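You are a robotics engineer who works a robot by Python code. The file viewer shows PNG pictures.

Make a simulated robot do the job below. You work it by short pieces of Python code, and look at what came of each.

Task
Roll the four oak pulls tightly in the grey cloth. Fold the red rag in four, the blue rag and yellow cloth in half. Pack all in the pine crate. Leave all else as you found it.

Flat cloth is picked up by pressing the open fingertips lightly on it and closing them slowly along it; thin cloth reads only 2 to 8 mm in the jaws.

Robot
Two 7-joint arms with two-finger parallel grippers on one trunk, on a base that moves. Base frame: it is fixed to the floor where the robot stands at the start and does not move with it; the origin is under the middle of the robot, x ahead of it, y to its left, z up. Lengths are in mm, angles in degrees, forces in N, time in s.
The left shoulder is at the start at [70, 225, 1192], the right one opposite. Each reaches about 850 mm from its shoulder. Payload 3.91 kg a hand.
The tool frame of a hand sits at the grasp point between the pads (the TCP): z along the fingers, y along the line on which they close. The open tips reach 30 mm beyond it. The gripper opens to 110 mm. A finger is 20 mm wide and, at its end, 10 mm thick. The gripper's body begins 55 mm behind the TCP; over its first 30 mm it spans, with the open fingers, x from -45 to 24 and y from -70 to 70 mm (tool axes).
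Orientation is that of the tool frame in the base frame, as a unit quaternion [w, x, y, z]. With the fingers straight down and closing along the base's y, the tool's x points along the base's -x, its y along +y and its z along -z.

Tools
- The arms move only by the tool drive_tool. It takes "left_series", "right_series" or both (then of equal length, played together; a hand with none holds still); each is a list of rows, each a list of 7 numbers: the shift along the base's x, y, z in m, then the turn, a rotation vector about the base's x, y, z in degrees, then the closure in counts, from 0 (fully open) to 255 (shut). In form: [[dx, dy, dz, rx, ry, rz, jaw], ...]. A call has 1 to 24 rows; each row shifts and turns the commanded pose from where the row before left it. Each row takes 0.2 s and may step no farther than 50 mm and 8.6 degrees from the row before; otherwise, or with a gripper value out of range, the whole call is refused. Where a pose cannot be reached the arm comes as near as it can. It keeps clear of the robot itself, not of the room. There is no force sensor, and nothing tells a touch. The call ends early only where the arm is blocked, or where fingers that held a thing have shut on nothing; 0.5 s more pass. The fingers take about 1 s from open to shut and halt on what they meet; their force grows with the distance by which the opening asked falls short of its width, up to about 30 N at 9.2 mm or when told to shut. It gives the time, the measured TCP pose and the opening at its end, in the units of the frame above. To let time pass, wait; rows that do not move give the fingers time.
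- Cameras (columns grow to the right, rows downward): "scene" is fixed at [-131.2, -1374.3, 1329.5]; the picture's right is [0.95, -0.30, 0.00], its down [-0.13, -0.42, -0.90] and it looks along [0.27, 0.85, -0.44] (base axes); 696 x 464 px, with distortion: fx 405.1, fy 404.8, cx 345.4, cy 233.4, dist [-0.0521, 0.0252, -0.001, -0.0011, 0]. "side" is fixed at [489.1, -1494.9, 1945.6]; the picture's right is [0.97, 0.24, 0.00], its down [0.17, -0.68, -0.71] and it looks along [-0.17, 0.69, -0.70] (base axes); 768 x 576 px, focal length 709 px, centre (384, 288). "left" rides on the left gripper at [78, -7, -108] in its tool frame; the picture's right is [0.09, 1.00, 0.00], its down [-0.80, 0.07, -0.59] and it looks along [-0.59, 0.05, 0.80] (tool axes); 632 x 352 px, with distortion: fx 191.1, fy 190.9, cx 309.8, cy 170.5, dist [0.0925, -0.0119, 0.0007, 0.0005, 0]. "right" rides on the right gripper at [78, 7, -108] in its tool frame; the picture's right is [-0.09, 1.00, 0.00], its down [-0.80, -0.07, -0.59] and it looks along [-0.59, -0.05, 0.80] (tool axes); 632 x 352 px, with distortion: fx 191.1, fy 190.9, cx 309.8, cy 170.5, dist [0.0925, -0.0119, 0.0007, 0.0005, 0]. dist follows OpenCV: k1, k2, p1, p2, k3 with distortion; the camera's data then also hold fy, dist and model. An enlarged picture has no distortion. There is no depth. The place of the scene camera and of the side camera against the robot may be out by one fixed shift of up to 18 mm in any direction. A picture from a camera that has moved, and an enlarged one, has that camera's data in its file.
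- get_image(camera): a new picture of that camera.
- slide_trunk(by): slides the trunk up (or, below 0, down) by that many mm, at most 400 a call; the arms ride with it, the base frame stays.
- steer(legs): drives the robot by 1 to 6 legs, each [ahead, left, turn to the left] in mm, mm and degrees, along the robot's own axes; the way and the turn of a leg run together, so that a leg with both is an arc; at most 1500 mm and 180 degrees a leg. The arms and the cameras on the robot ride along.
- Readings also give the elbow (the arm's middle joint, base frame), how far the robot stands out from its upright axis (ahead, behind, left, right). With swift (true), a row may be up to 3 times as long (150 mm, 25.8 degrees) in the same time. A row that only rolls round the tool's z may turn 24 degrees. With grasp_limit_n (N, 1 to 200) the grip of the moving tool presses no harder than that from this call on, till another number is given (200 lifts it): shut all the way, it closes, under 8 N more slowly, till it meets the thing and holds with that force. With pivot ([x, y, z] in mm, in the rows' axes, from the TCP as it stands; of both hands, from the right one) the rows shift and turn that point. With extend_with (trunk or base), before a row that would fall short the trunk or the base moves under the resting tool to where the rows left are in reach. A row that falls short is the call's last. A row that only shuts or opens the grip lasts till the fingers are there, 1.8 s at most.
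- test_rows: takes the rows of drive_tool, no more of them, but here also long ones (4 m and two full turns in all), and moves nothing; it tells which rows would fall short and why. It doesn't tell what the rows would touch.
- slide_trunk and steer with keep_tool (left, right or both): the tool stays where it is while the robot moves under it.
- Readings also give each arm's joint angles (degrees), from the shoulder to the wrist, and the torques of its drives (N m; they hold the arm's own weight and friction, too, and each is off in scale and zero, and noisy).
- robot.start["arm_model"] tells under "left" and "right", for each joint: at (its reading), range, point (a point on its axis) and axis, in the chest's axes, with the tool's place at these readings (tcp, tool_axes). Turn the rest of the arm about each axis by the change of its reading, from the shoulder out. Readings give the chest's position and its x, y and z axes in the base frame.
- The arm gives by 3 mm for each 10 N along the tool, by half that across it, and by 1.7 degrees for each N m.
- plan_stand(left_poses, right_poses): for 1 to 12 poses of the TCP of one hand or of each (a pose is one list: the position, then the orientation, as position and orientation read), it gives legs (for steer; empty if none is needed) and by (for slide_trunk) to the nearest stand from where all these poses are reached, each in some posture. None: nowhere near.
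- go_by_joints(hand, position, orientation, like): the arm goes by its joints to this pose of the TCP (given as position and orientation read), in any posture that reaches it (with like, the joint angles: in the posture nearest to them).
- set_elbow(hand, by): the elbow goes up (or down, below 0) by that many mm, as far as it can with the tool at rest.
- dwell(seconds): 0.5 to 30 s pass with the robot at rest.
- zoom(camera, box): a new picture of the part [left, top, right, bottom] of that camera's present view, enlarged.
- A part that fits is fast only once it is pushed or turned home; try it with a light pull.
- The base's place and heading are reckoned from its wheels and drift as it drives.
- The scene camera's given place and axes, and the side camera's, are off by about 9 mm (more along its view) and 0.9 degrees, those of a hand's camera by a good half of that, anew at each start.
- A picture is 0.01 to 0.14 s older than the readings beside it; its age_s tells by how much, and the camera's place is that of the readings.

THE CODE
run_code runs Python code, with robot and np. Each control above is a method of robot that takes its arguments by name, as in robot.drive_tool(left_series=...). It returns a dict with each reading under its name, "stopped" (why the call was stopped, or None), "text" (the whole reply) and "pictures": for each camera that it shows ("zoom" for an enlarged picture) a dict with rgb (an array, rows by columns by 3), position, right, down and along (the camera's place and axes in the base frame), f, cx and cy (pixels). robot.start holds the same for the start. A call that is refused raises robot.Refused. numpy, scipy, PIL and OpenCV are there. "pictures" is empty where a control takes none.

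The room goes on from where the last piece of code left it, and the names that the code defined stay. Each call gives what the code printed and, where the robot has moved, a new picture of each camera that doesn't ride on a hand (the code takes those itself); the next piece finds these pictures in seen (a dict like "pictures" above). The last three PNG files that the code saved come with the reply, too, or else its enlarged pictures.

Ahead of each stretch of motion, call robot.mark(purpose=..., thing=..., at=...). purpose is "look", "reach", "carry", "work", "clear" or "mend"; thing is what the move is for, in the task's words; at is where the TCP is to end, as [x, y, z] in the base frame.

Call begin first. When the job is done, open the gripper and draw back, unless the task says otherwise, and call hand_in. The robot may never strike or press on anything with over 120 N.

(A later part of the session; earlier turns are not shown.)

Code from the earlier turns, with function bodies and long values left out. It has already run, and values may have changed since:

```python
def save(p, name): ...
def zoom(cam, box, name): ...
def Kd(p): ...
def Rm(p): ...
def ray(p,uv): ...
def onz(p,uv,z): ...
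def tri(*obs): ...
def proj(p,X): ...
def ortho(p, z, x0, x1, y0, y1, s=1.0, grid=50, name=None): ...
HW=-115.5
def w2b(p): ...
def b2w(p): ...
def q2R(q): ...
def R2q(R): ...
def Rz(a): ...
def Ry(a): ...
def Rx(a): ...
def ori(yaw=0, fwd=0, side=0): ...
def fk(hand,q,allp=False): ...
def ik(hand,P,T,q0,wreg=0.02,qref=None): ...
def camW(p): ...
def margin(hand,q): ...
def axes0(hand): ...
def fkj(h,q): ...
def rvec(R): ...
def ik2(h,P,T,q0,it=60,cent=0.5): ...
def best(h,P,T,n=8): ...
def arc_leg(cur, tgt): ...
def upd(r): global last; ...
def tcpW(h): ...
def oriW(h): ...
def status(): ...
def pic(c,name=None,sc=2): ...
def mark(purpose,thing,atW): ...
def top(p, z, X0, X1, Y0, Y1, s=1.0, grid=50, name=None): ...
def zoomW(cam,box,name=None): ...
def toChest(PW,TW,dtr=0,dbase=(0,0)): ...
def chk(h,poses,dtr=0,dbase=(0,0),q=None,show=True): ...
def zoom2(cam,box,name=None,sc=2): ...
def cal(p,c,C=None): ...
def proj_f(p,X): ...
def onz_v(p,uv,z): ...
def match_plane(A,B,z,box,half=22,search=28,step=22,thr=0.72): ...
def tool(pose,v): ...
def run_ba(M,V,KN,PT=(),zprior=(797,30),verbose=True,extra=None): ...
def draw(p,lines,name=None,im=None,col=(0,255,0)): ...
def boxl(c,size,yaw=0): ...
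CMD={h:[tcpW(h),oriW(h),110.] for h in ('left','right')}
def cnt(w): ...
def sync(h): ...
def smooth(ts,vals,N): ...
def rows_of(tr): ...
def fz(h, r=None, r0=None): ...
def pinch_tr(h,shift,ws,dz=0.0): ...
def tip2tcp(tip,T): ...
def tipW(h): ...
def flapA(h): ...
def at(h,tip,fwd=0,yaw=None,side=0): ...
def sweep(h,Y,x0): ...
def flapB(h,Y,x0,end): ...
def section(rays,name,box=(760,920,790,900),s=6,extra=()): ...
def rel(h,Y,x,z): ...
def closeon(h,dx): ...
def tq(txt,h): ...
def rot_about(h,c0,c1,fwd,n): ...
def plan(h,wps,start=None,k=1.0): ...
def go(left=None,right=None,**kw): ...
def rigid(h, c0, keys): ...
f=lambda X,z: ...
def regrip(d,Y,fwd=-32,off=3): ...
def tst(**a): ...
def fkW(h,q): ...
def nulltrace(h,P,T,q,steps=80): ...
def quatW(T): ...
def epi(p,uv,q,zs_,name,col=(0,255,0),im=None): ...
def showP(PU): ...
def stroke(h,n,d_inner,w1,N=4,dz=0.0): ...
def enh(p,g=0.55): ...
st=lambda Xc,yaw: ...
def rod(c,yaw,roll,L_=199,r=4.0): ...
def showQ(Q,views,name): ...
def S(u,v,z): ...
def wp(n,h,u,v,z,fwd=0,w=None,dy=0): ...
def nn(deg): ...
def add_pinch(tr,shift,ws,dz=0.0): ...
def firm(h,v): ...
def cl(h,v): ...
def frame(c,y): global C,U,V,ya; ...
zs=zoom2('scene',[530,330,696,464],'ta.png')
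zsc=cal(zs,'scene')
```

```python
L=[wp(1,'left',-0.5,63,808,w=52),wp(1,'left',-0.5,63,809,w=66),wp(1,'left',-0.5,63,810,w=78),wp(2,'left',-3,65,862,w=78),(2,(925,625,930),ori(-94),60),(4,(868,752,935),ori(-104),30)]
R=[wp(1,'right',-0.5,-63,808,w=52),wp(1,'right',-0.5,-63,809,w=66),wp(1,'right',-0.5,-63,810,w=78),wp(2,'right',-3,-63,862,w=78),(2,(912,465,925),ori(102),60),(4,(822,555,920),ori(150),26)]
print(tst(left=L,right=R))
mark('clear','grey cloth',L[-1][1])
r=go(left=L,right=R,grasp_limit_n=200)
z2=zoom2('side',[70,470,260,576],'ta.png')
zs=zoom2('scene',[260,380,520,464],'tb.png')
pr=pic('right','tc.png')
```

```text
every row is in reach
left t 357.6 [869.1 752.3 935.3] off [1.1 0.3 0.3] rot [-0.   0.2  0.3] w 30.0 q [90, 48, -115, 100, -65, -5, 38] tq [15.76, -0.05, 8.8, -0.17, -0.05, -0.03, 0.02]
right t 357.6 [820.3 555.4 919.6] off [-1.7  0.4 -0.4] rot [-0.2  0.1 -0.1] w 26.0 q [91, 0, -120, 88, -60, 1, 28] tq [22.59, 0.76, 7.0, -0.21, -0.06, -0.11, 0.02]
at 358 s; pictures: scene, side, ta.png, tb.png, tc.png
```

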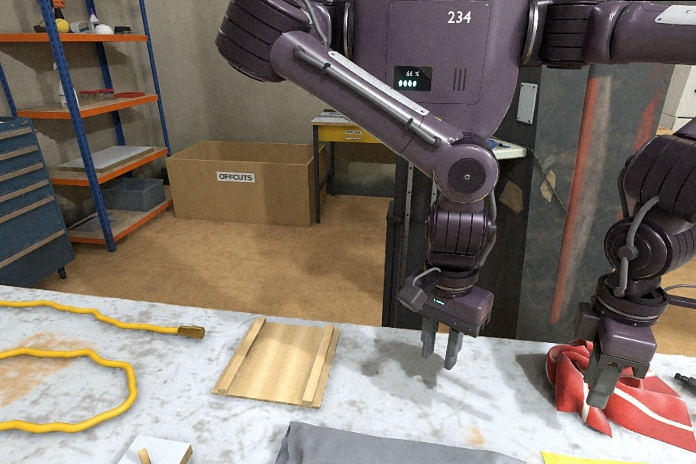

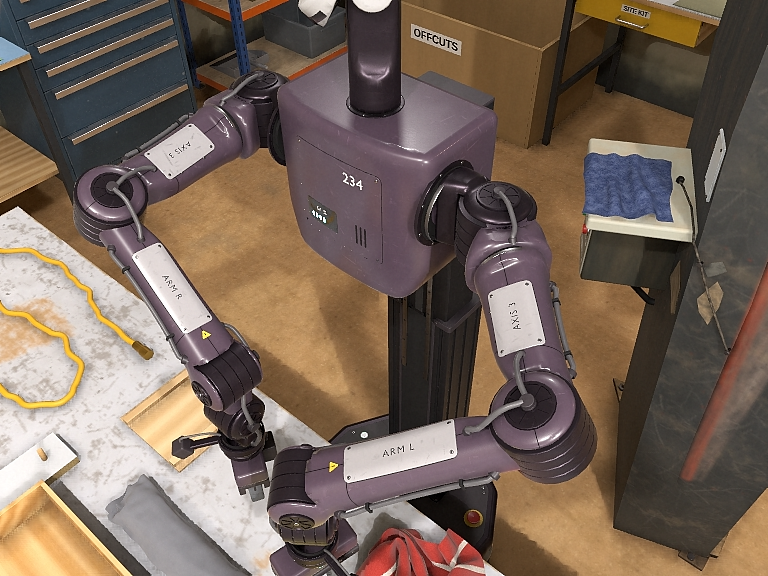

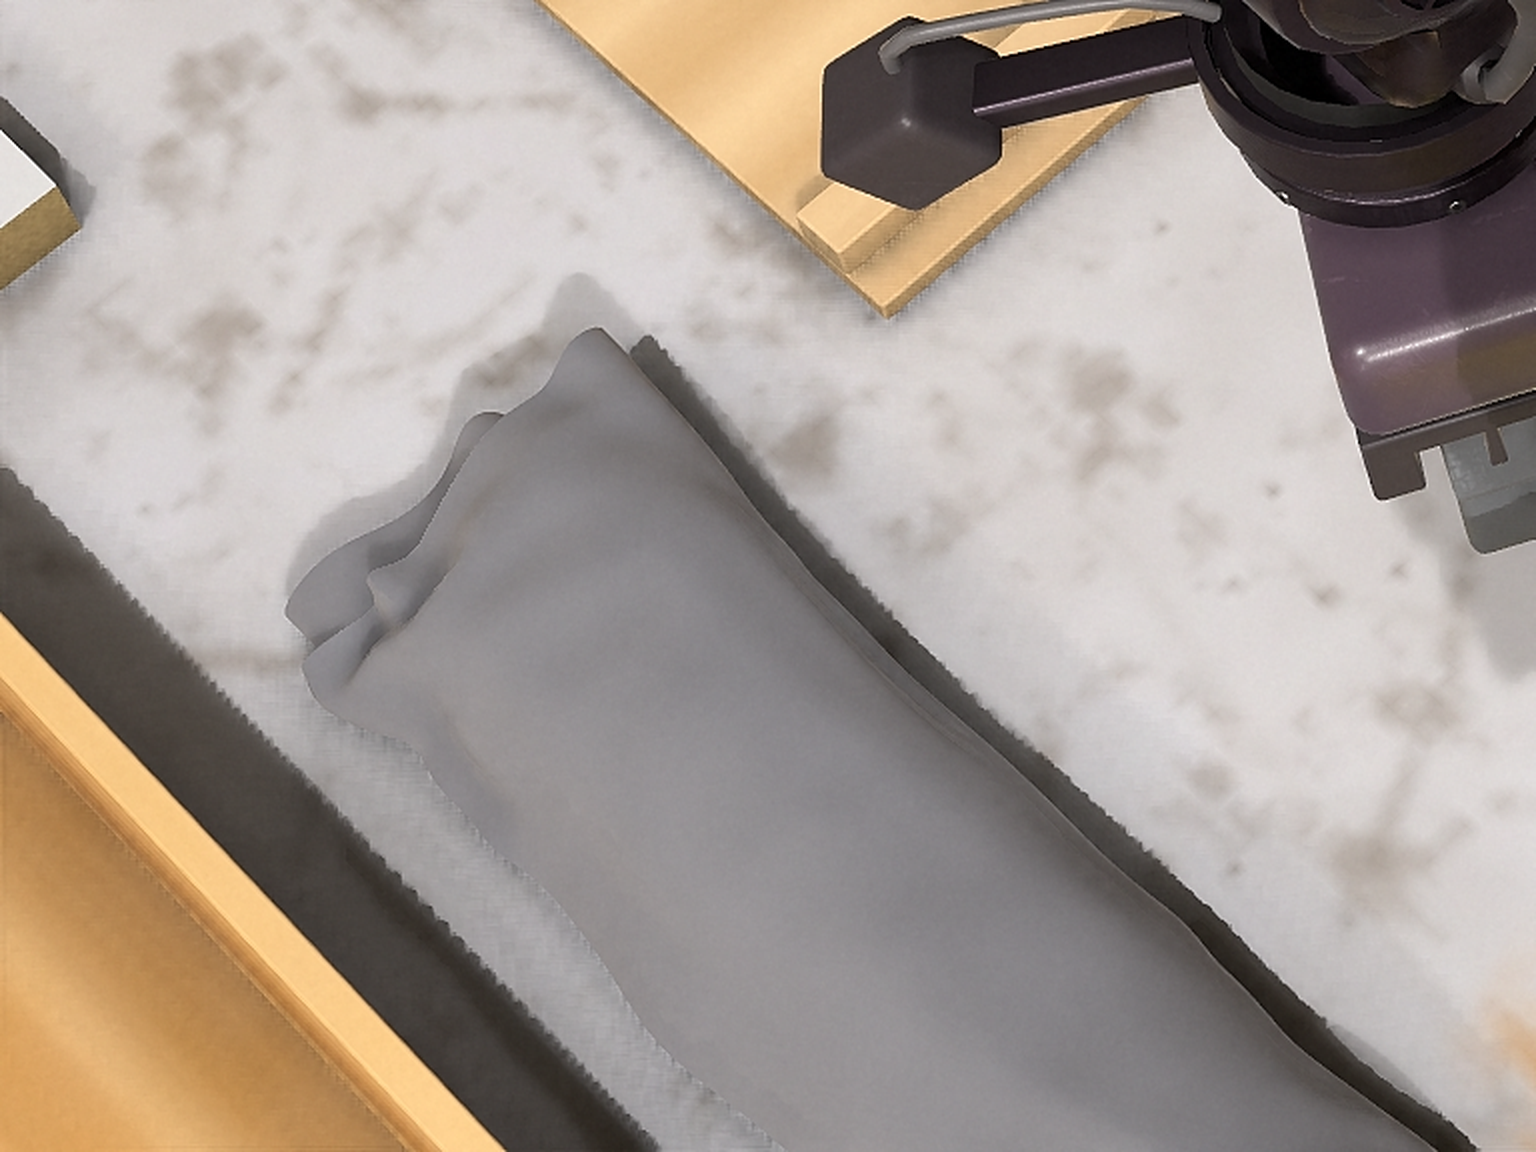

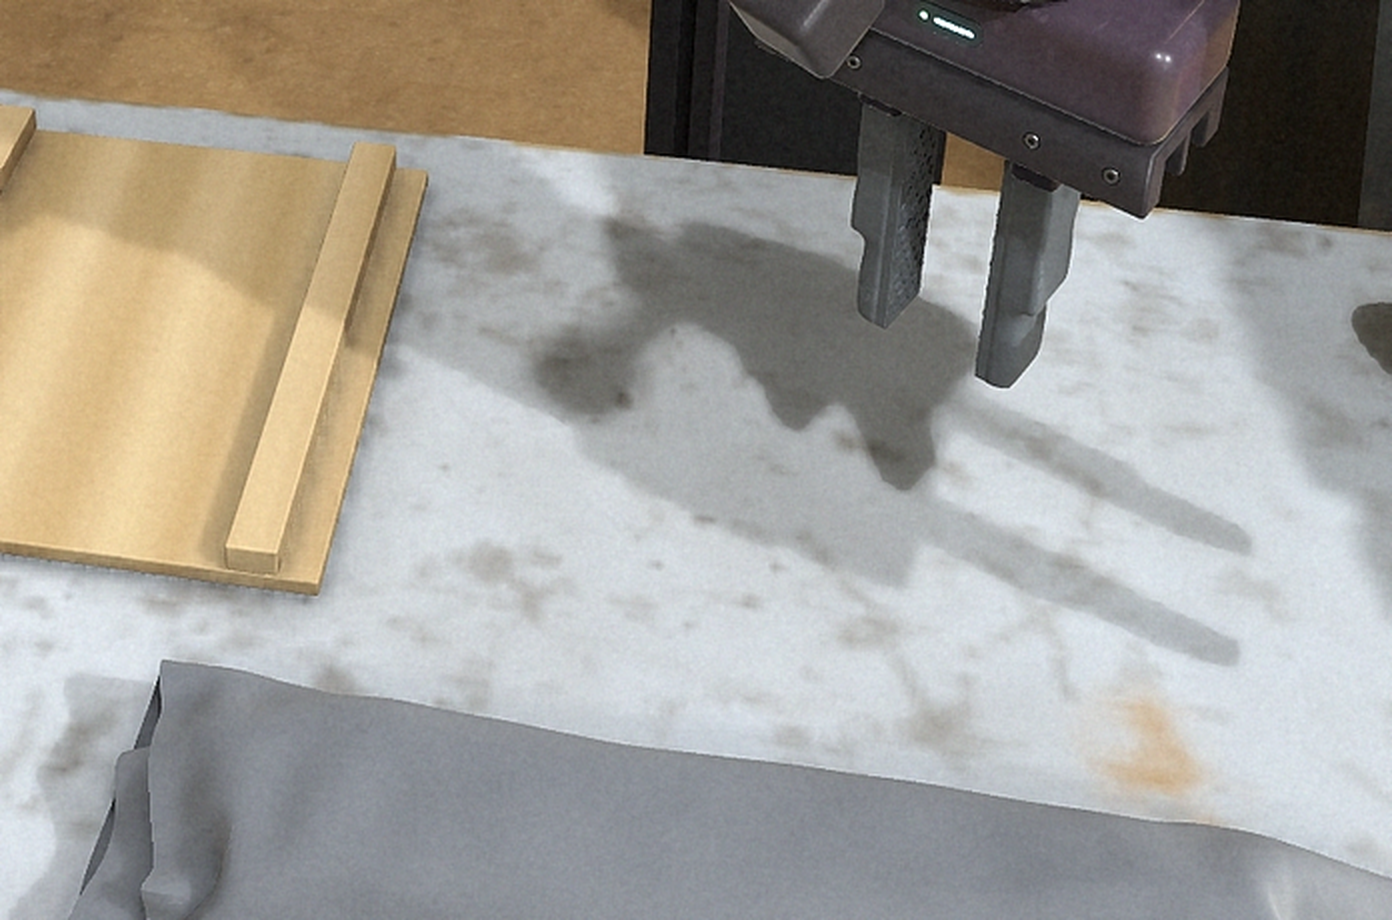

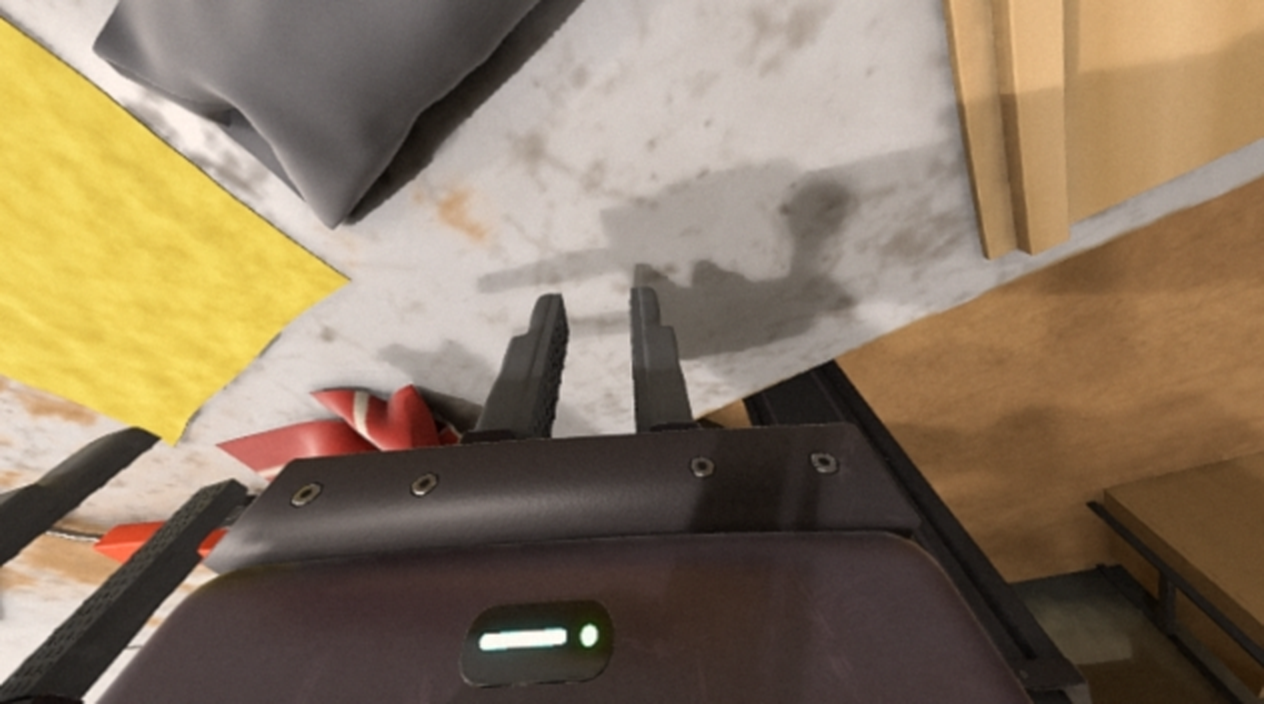

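```python
z2=zoom2('side',[80,450,300,576],None);z2c=cal(z2,'side')
a=top(z2c,815,880,1040,320,720,s=3,grid=20,name='ta.png')
zs=zoom2('scene',[260,400,560,464],None);zsc=cal(zs,'scene')
b=top(zsc,843,880,1000,320,720,s=3,grid=20,name='tb.png')
pl=pic('left','tc.png');PL0=cal(pl,'left');PR0=cal(pr,'right')
# landmarks before the drive
ref_scene=cal(pic('scene'),'scene');ref_side=cal(pic('side'),'side')
```

```text
at 358 s; pictures: ta.png, tb.png, tc.png
```

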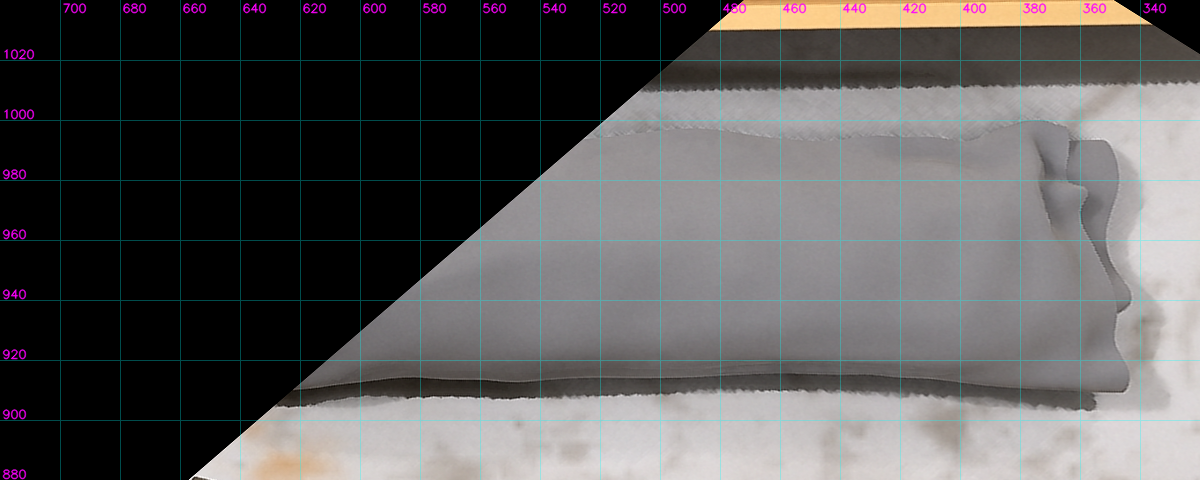

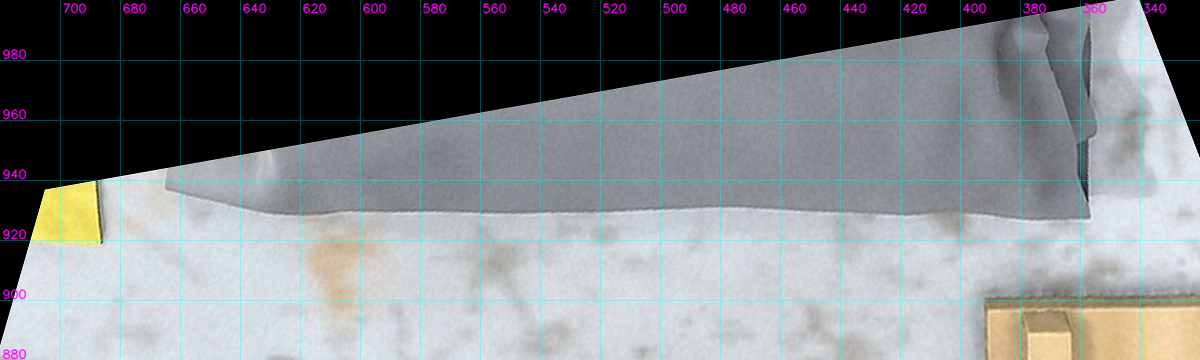

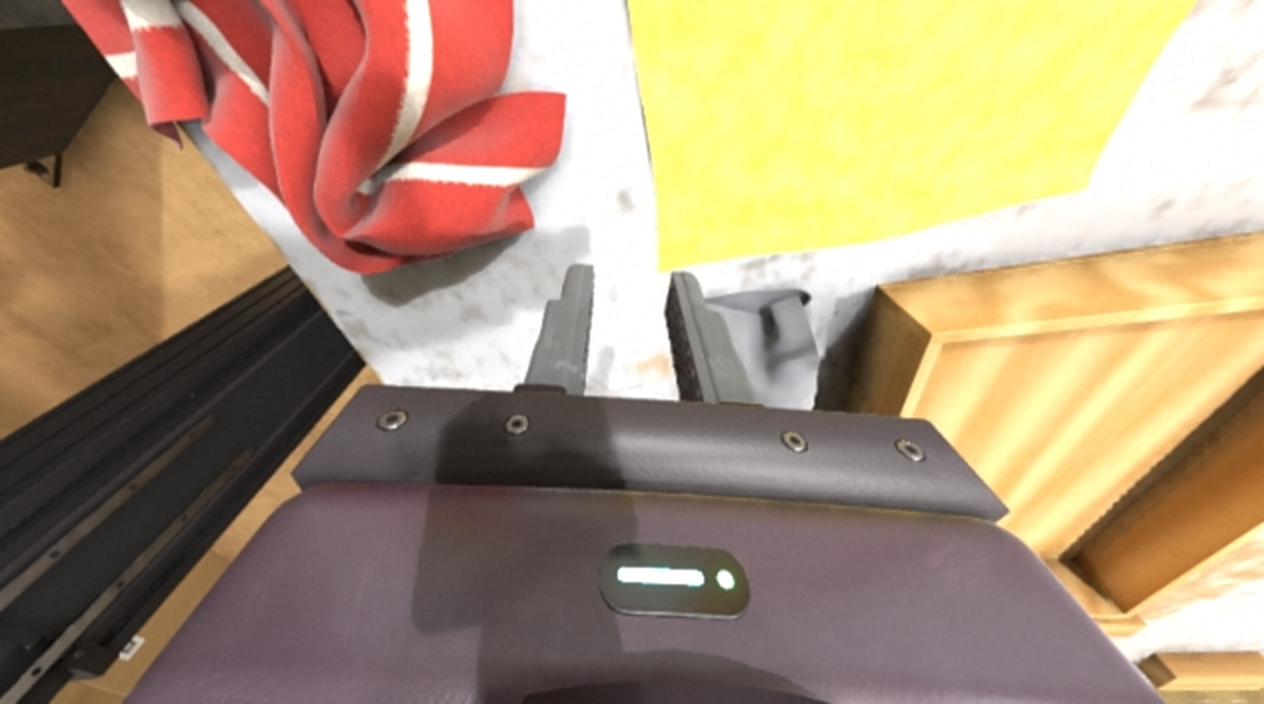

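```python
def basepose():
    k=[k for k in last if 'base' in k];return {x:last[x] for x in k}
print(basepose())
```

```text
{}
at 358 s; pictures: none, as the robot has not moved
```

```python
def drive_to(XW,YW,head=HW,**kw):
    cur=last['robot x, y, heading'];t=w2b([XW,YW,0]);leg=arc_leg(cur,(t[0],t[1],head));print('leg',np.round(leg,1))
    r=upd(robot.steer(legs=[leg],**kw));sync('left');sync('right');status();return r
mark('reach','red rag',(842,790,920))
r=drive_to(433,750)
pl=pic('left','ta.png');pr=pic('right','tb.png')
```

```text
leg [ 18.3 235.5   0.9]
t 360.0 stopped None baseW [433.3 748.5] head -115.4 chest z 1333.7
left [885.2 993.7 934.9] z [-0.004 -0.002 -1.   ] y [ 0.974 -0.226 -0.003] w 30.0 q [89.8, 48.2, -115.4, 100.5, -64.8, -4.7, 38.2]
right [838.9 796.2 919.7] z [-0.002 -0.004 -1.   ] y [-0.49  -0.872  0.004] w 26.0 q [90.7, -0.3, -119.8, 88.3, -60.3, 1.4, 28.3]
at 360 s; pictures: scene, side, ta.png, tb.png
```

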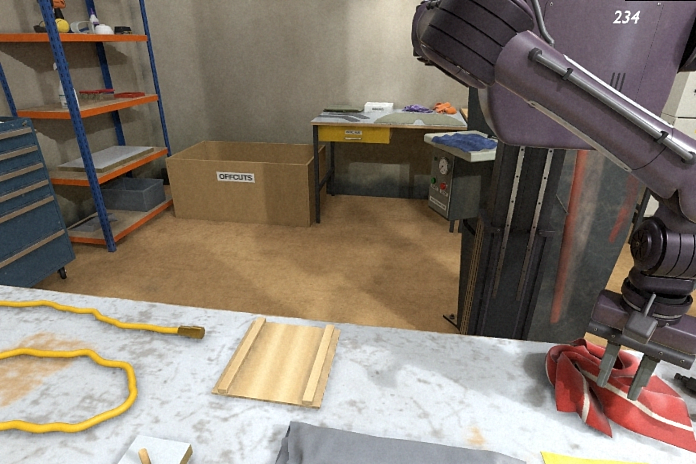

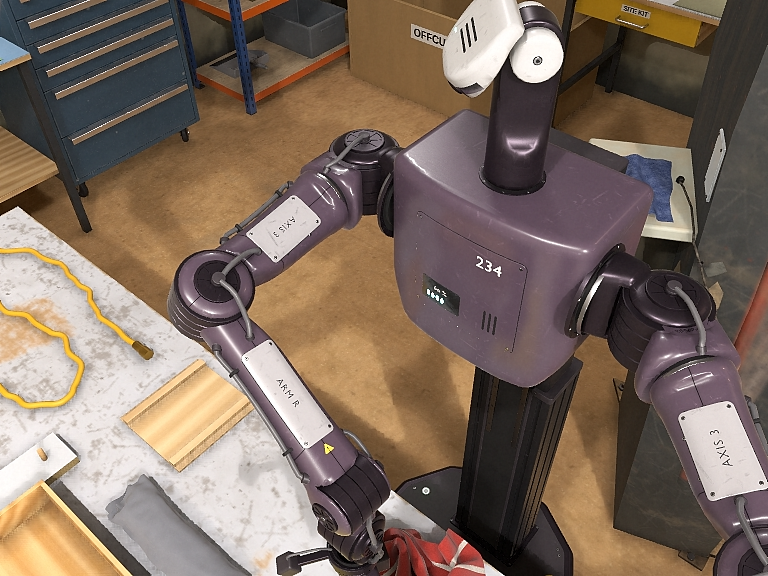

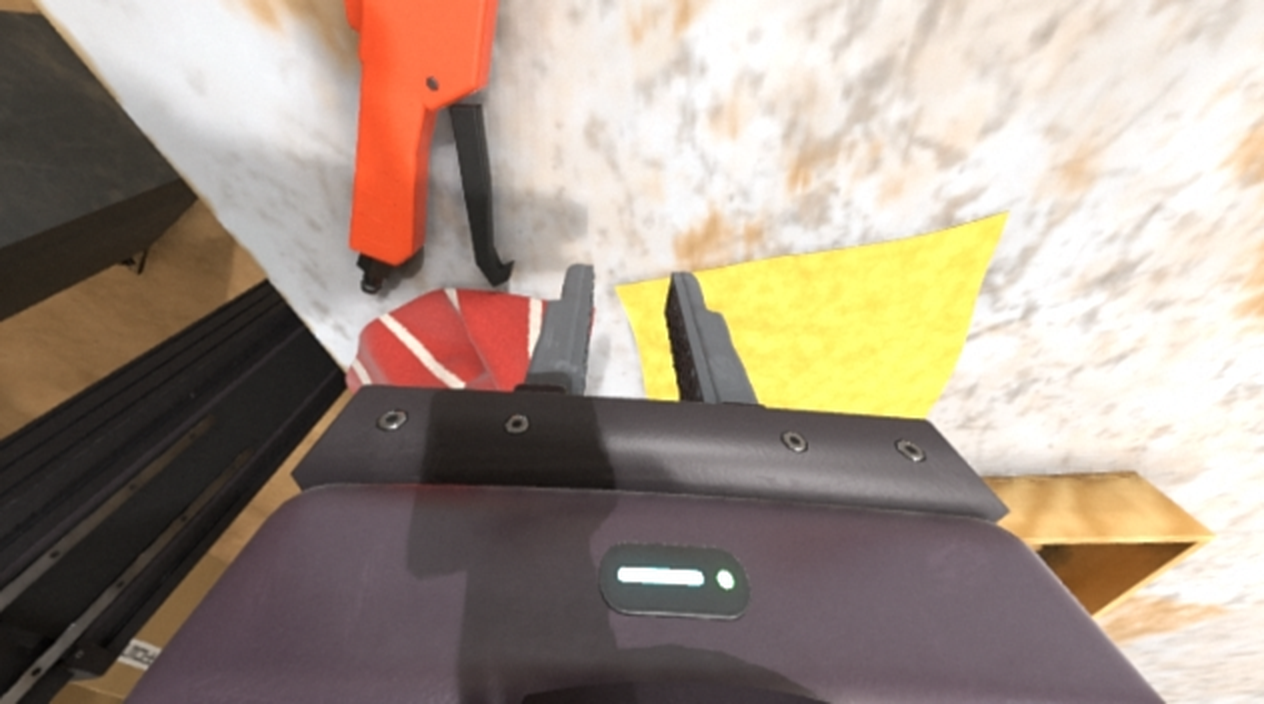

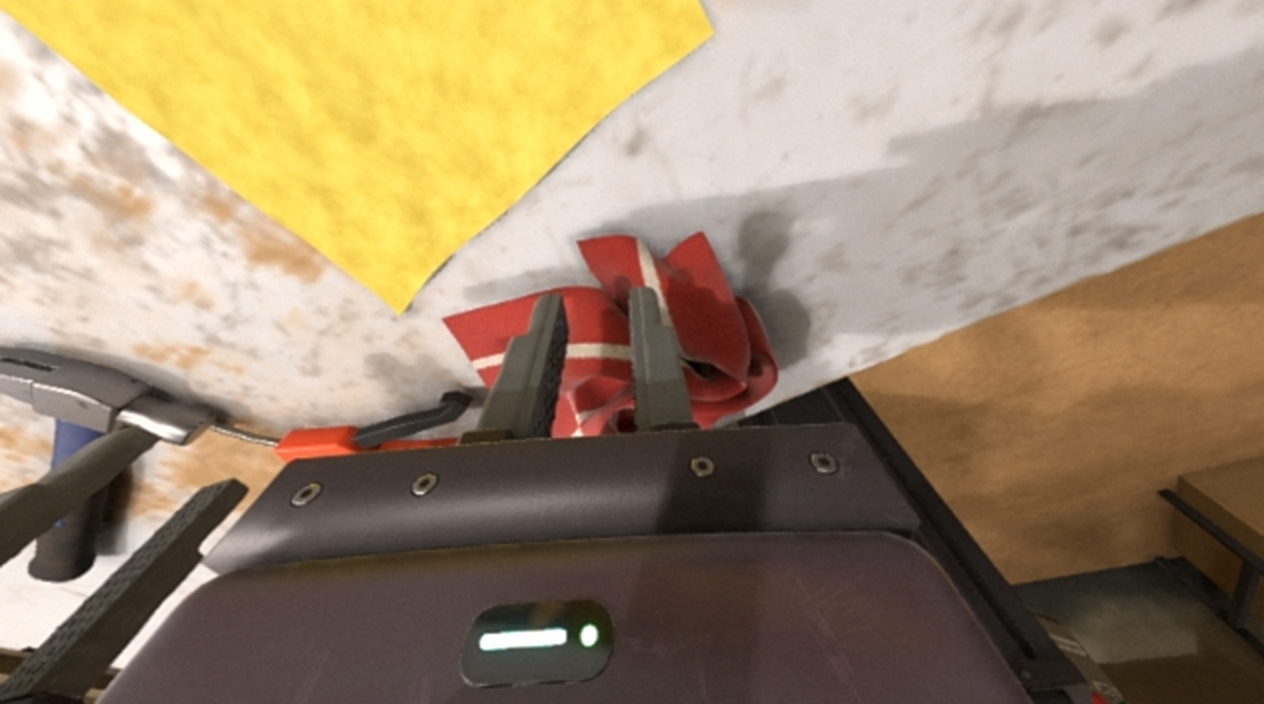

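```python
zr=zoom2('right',[200,90,400,200],'ta.png');zrc=cal(zr,'right')
prc=cal(pr,'right');plc=cal(pl,'left')
# yellow near-right corner as landmark
print('yellow NR: right cam',onz(prc,(713/2,35/2),801.5).round(1),' scene',onz(ref_scene,(541.5,451.5),801.5).round(1),' left before',onz(PL0,(659/2,270/2),801.5).round(1))
print('yellow NL: right cam',onz(prc,(400/2,316/2),801.5).round(1),' left',onz(plc,(615/2,286/2),801.5).round(1))
print('yellow FL: left',onz(plc,(1008/2,211/2),801.5).round(1),' FR before',onz(PL0,(1088/2,188/2),801.5).round(1))
a=top(zrc,802,740,900,730,960,s=5,grid=10,name='tb.png')
b=top(PL0,802,740,900,730,960,s=5,grid=10,name='tc.png')
```

```text
yellow NR: right cam [882.8 702.2 801.5]  scene [886.2 704.3 801.5]  left before [886.7 705.  801.5]
yellow NL: right cam [866.8 941.8 801.5]  left [871.3 938.4 801.5]
yellow FL: left [1109.2  953.8  801.5]  FR before [1127.9  716.   801.5]
at 360 s; pictures: ta.png, tb.png, tc.png
```

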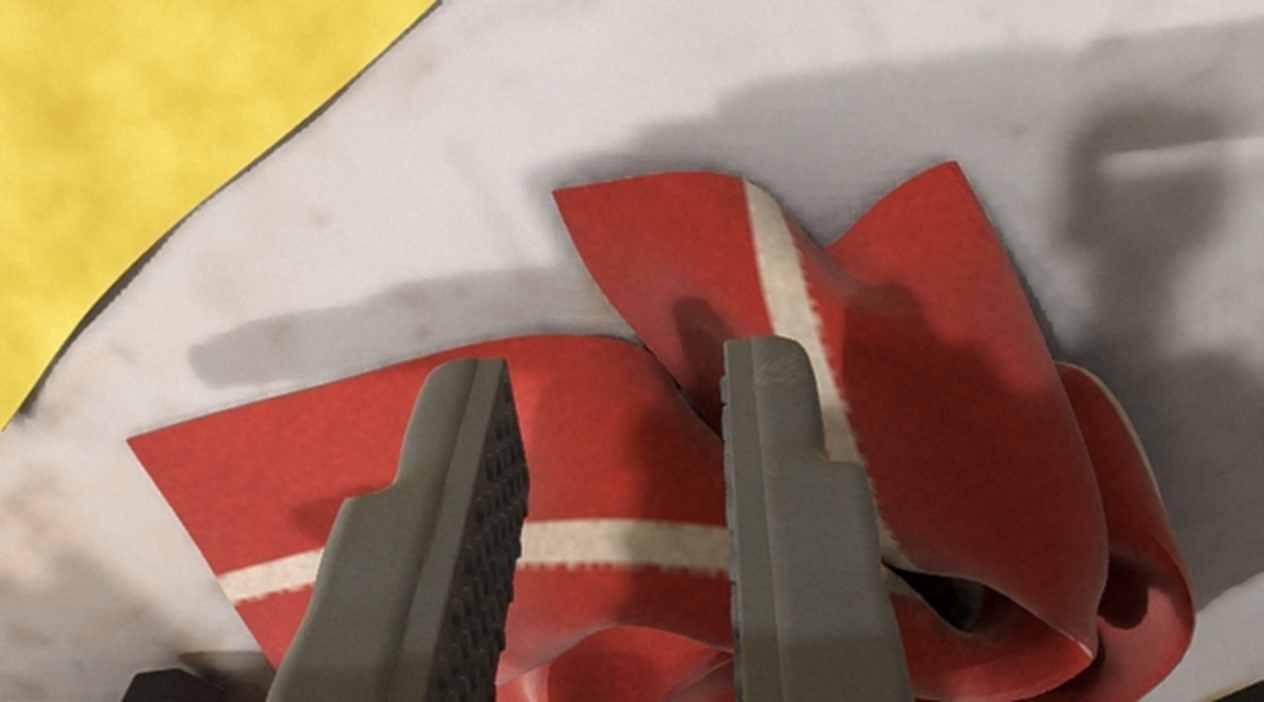

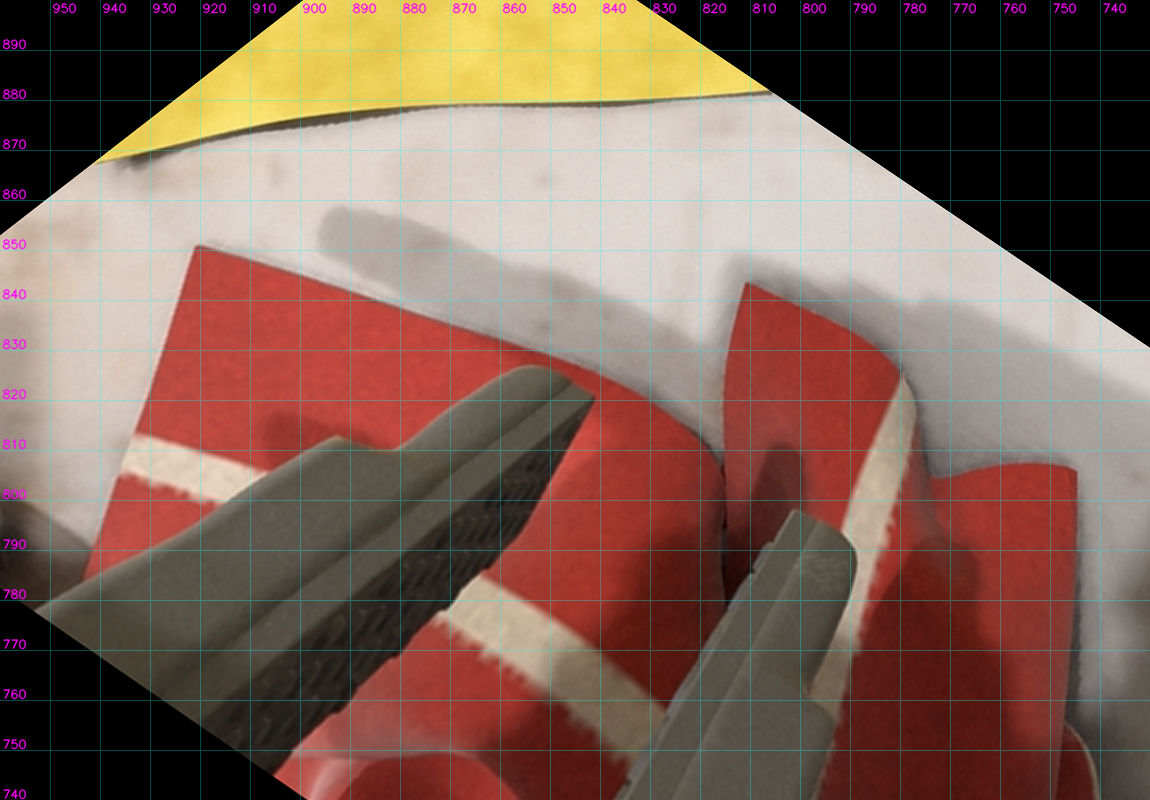

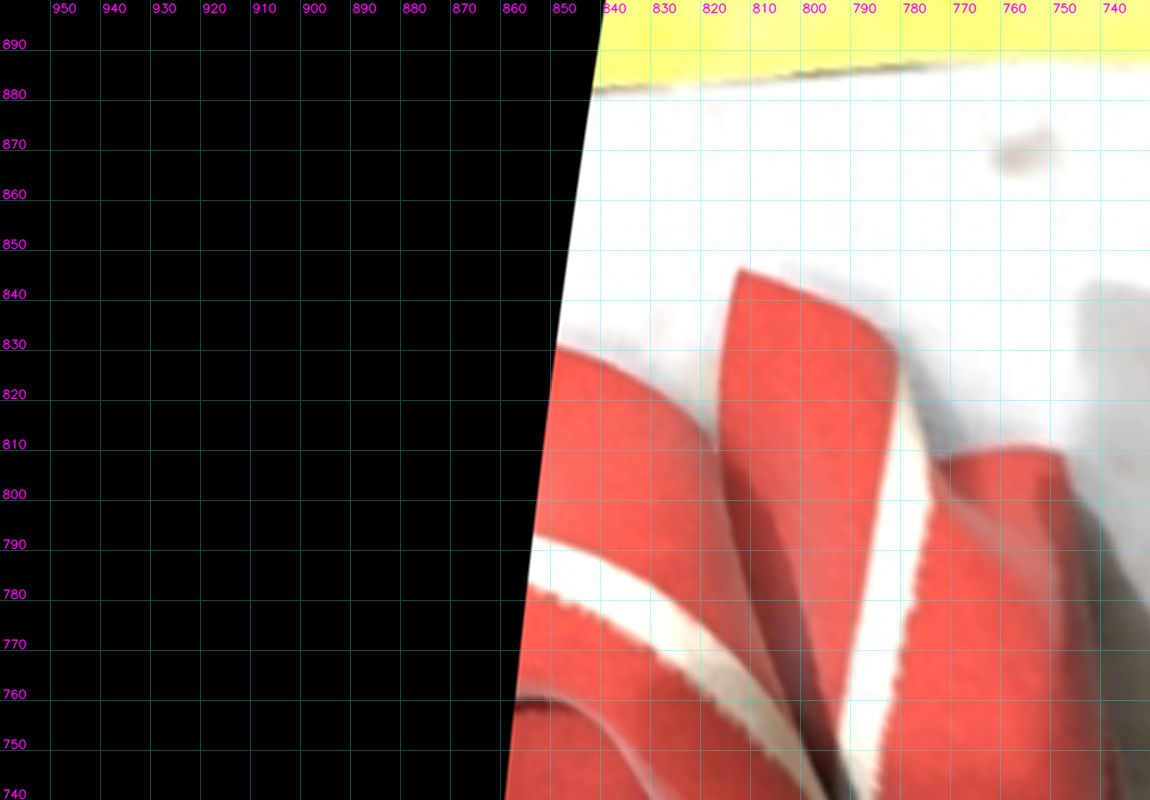

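```python
DR=np.array([-3.5,-1.5,0.])
def calf(p,c):
    q=cal(p,c)
    if c in('scene','side'): q['position']=q['position']+DR
    return q
n=nn(80);PB=np.array([833.5,816.6,830.0])
mark('reach','red rag',PB)
tr=plan('right',[(3,PB+[0,-1,22],ori(170),22),(1,PB+[0,0,7],None,22),(2,PB,None,22)])
tr=add_pinch(tr,-n*9.5,[17,12,6,0.4,0.4])
r=go(right={'tr':tr})
zr=zoom2('right',[220,70,400,205],'tb.png')
```

```text
right t 362.3 [831.8 807.7 831.9] off [-0.   0.4  1.9] rot [ 0.1 -0.2 -0.2] w 0.0 q [78, -6, -124, 74, -55, -4, 3] tq [19.58, 0.05, 4.66, 0.63, -0.12, 0.0, -0.09]
at 362 s; pictures: scene, side, tb.png
```

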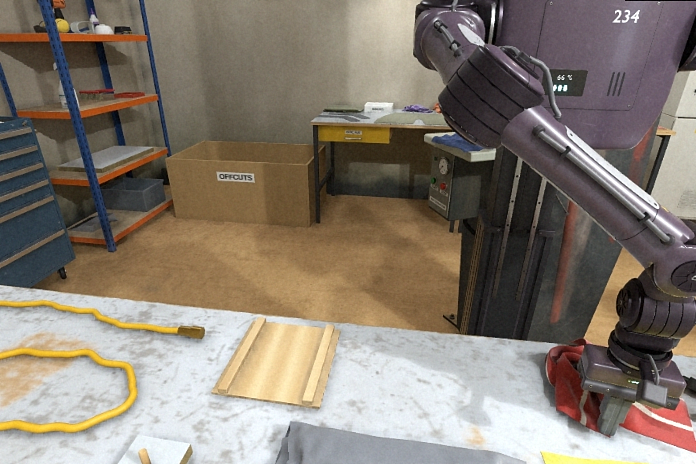

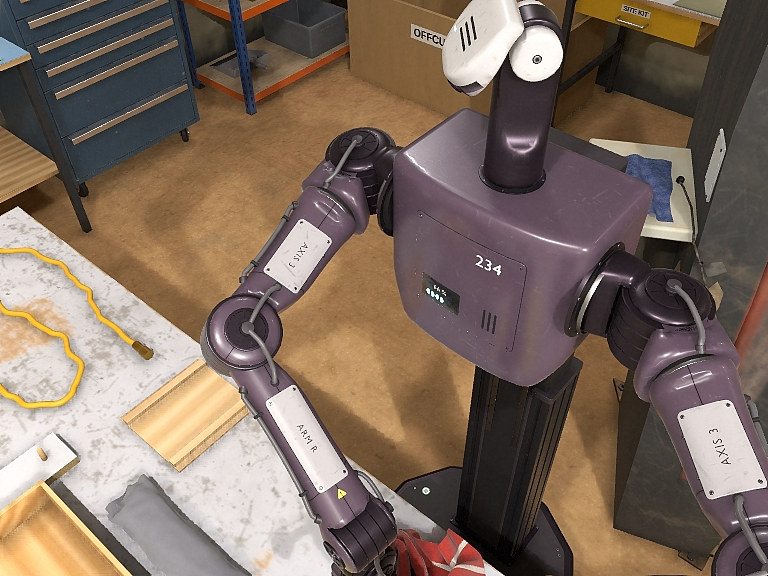

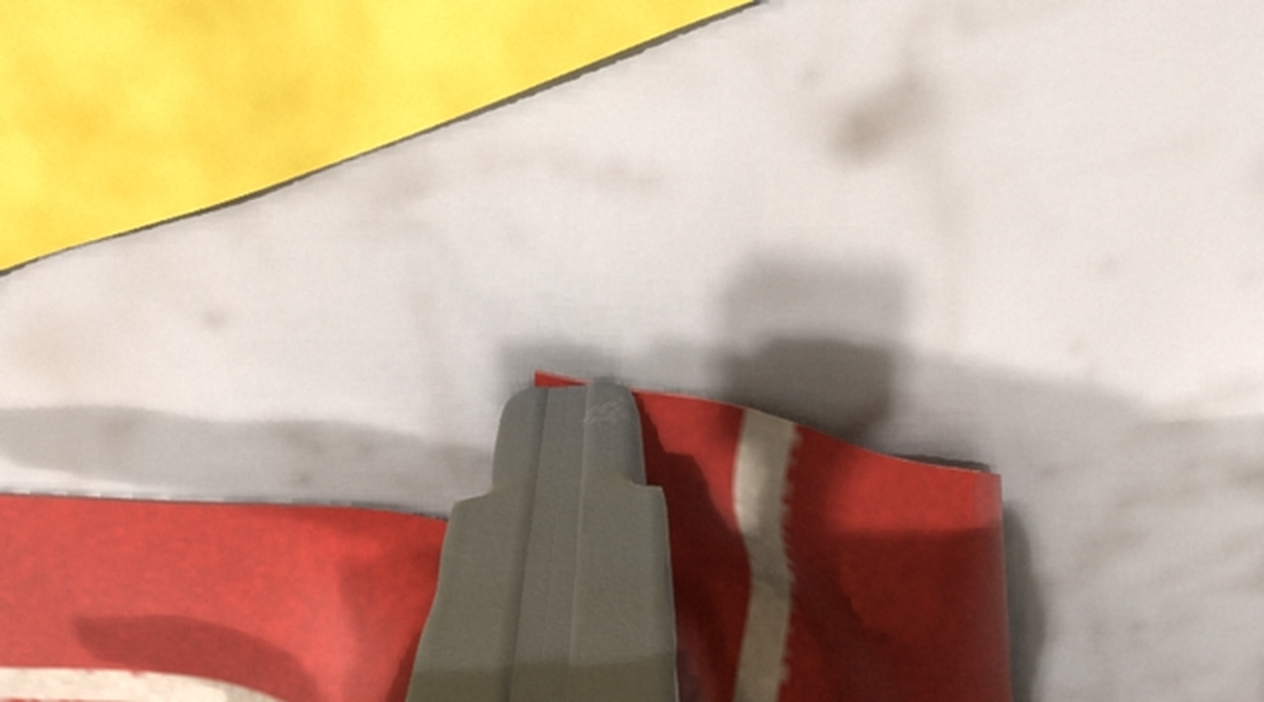

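```python
zrc=cal(zr,'right')
a=top(zrc,802,780,870,740,860,s=8,grid=10,name='ta.png')
zs=zoom2('scene',[530,370,660,464],'tb.png')
```

```text
at 362 s; pictures: ta.png, tb.png
```

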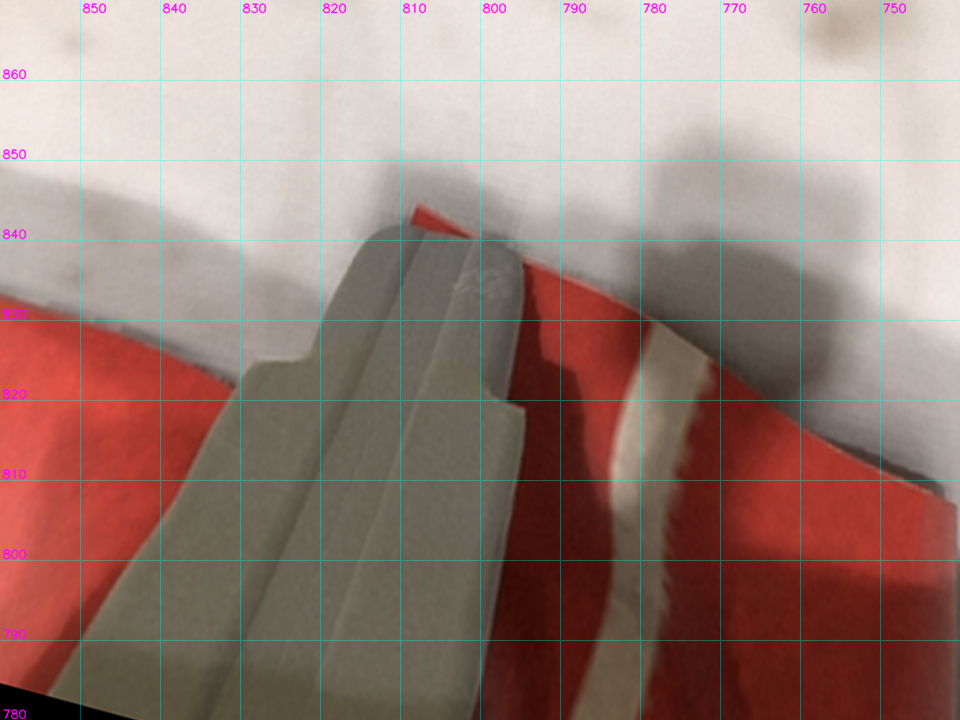

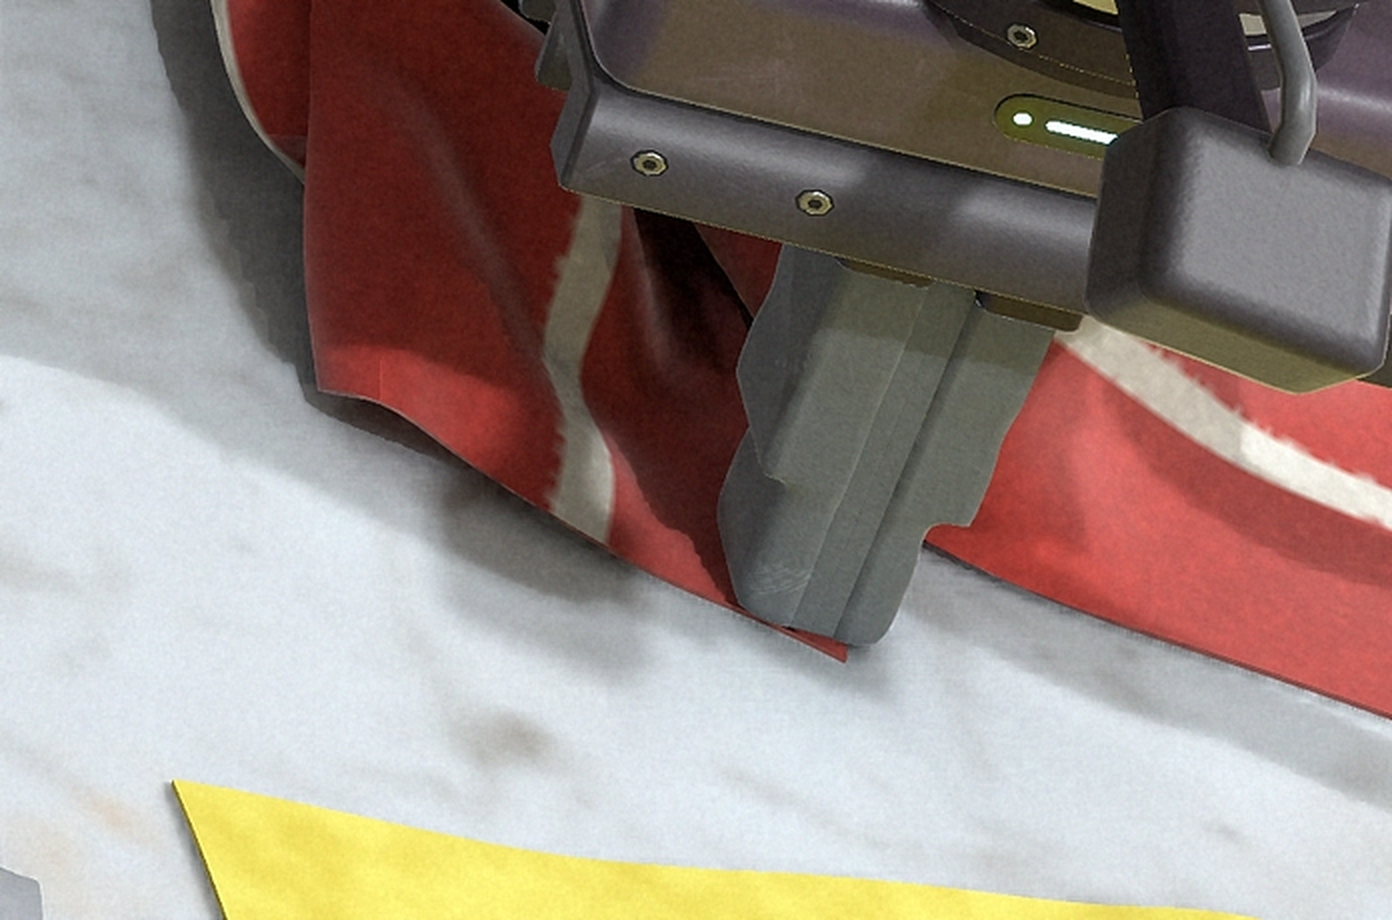

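```python
e=nn(155.5);m=nn(245.5);B=np.array([844.3,809.5,0])
PB=B+13*e+16.5*m+[0,0,829.8]
mark('mend','red rag',PB)
P0=CMD['right'][0]
tr=plan('right',[(1,P0+[0,0,9],ori(167),6),(2,PB+[0,0,13],ori(156),23),(1,PB+[0,0,6],None,23),(2,PB,None,23)])
tr=add_pinch(tr,m*10,[18,12,6,0.4,0.4])
r=go(right={'tr':tr})
zr=zoom2('right',[220,70,400,205],'tb.png')
```

```text
right t 364.6 [821.9 791.9 832.2] off [0.5 1.1 2.4] rot [ 0.6  0.3 -0.3] w 0.0 q [76, -1, -121, 79, -57, -8, 15] tq [18.35, 0.07, 4.59, 1.47, -0.17, -0.08, -0.04]
at 365 s; pictures: scene, side, tb.png
```

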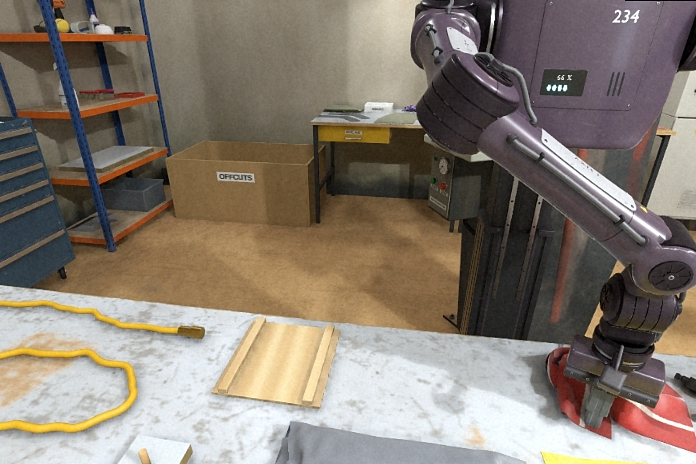

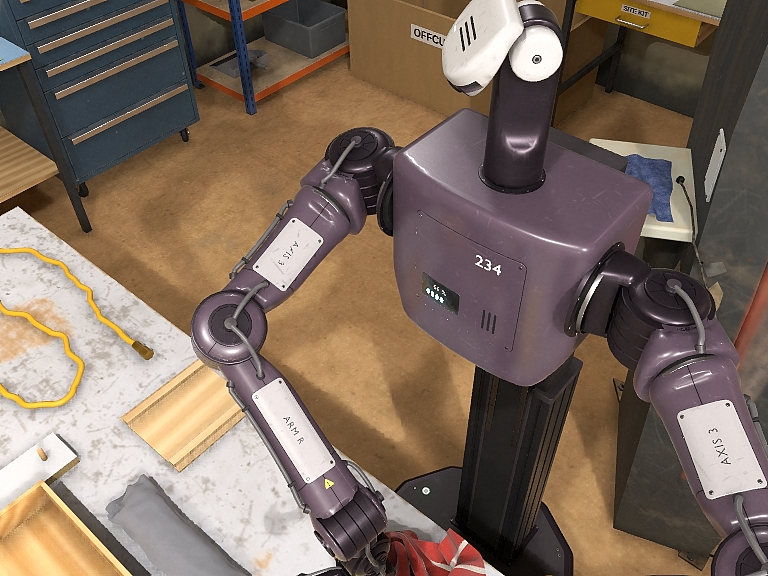

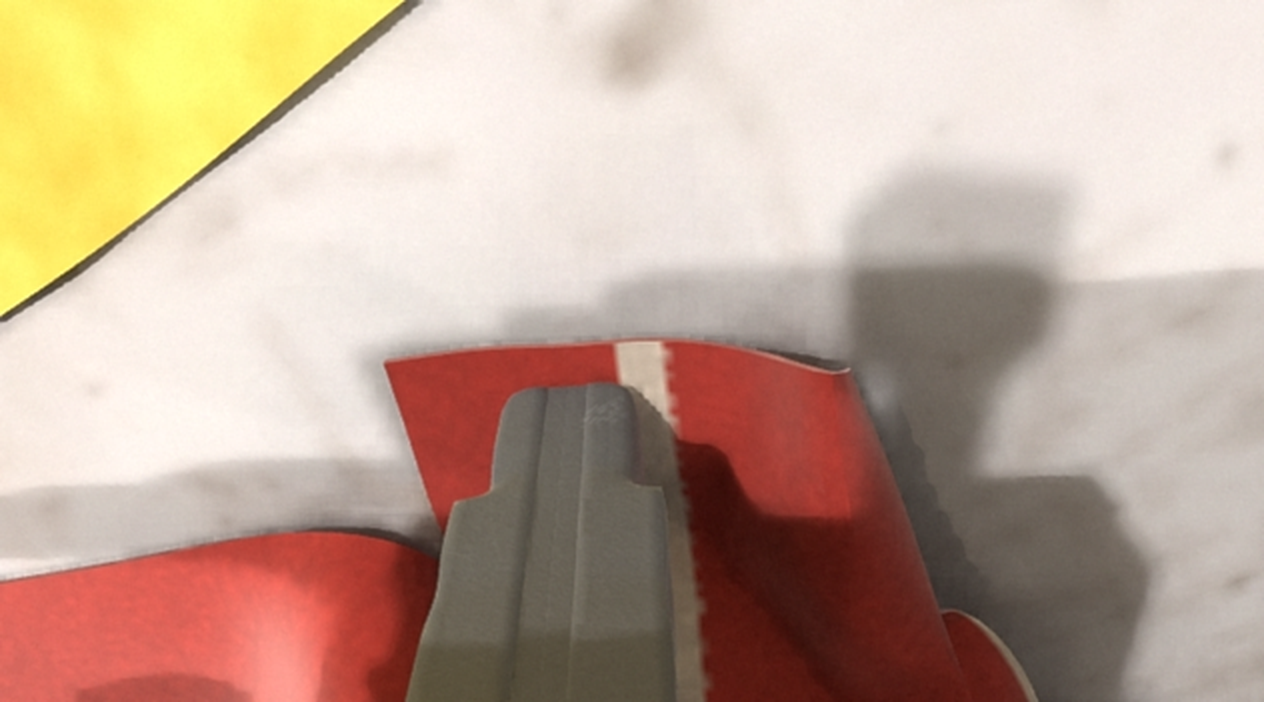

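```python
P0=CMD['right'][0].copy()
D=np.array([24,-8,0.])
mark('mend','red rag',P0+D+[0,0,25])
r=go(right=[(3,P0+D+[0,0,0.5],None,0.4),(2,P0+D+[0,0,28],ori(150),40)])
zr=zoom2('right',[200,50,420,205],'tb.png');zrc=cal(zr,'right')
a=top(zrc,802,770,890,720,860,s=7,grid=10,name='ta.png')
zs=zoom2('scene',[530,350,670,464],'tc.png')
```

```text
right t 366.2 [845.1 782.1 858. ] off [-0.4 -0.7  0.2] rot [0.  0.2 0.1] w 40.0 q [78, 2, -118, 79, -60, -6, 19] tq [21.42, -0.73, 6.49, 0.8, -0.01, 0.06, -0.06]
at 366 s; pictures: scene, side, tb.png, ta.png, tc.png
```

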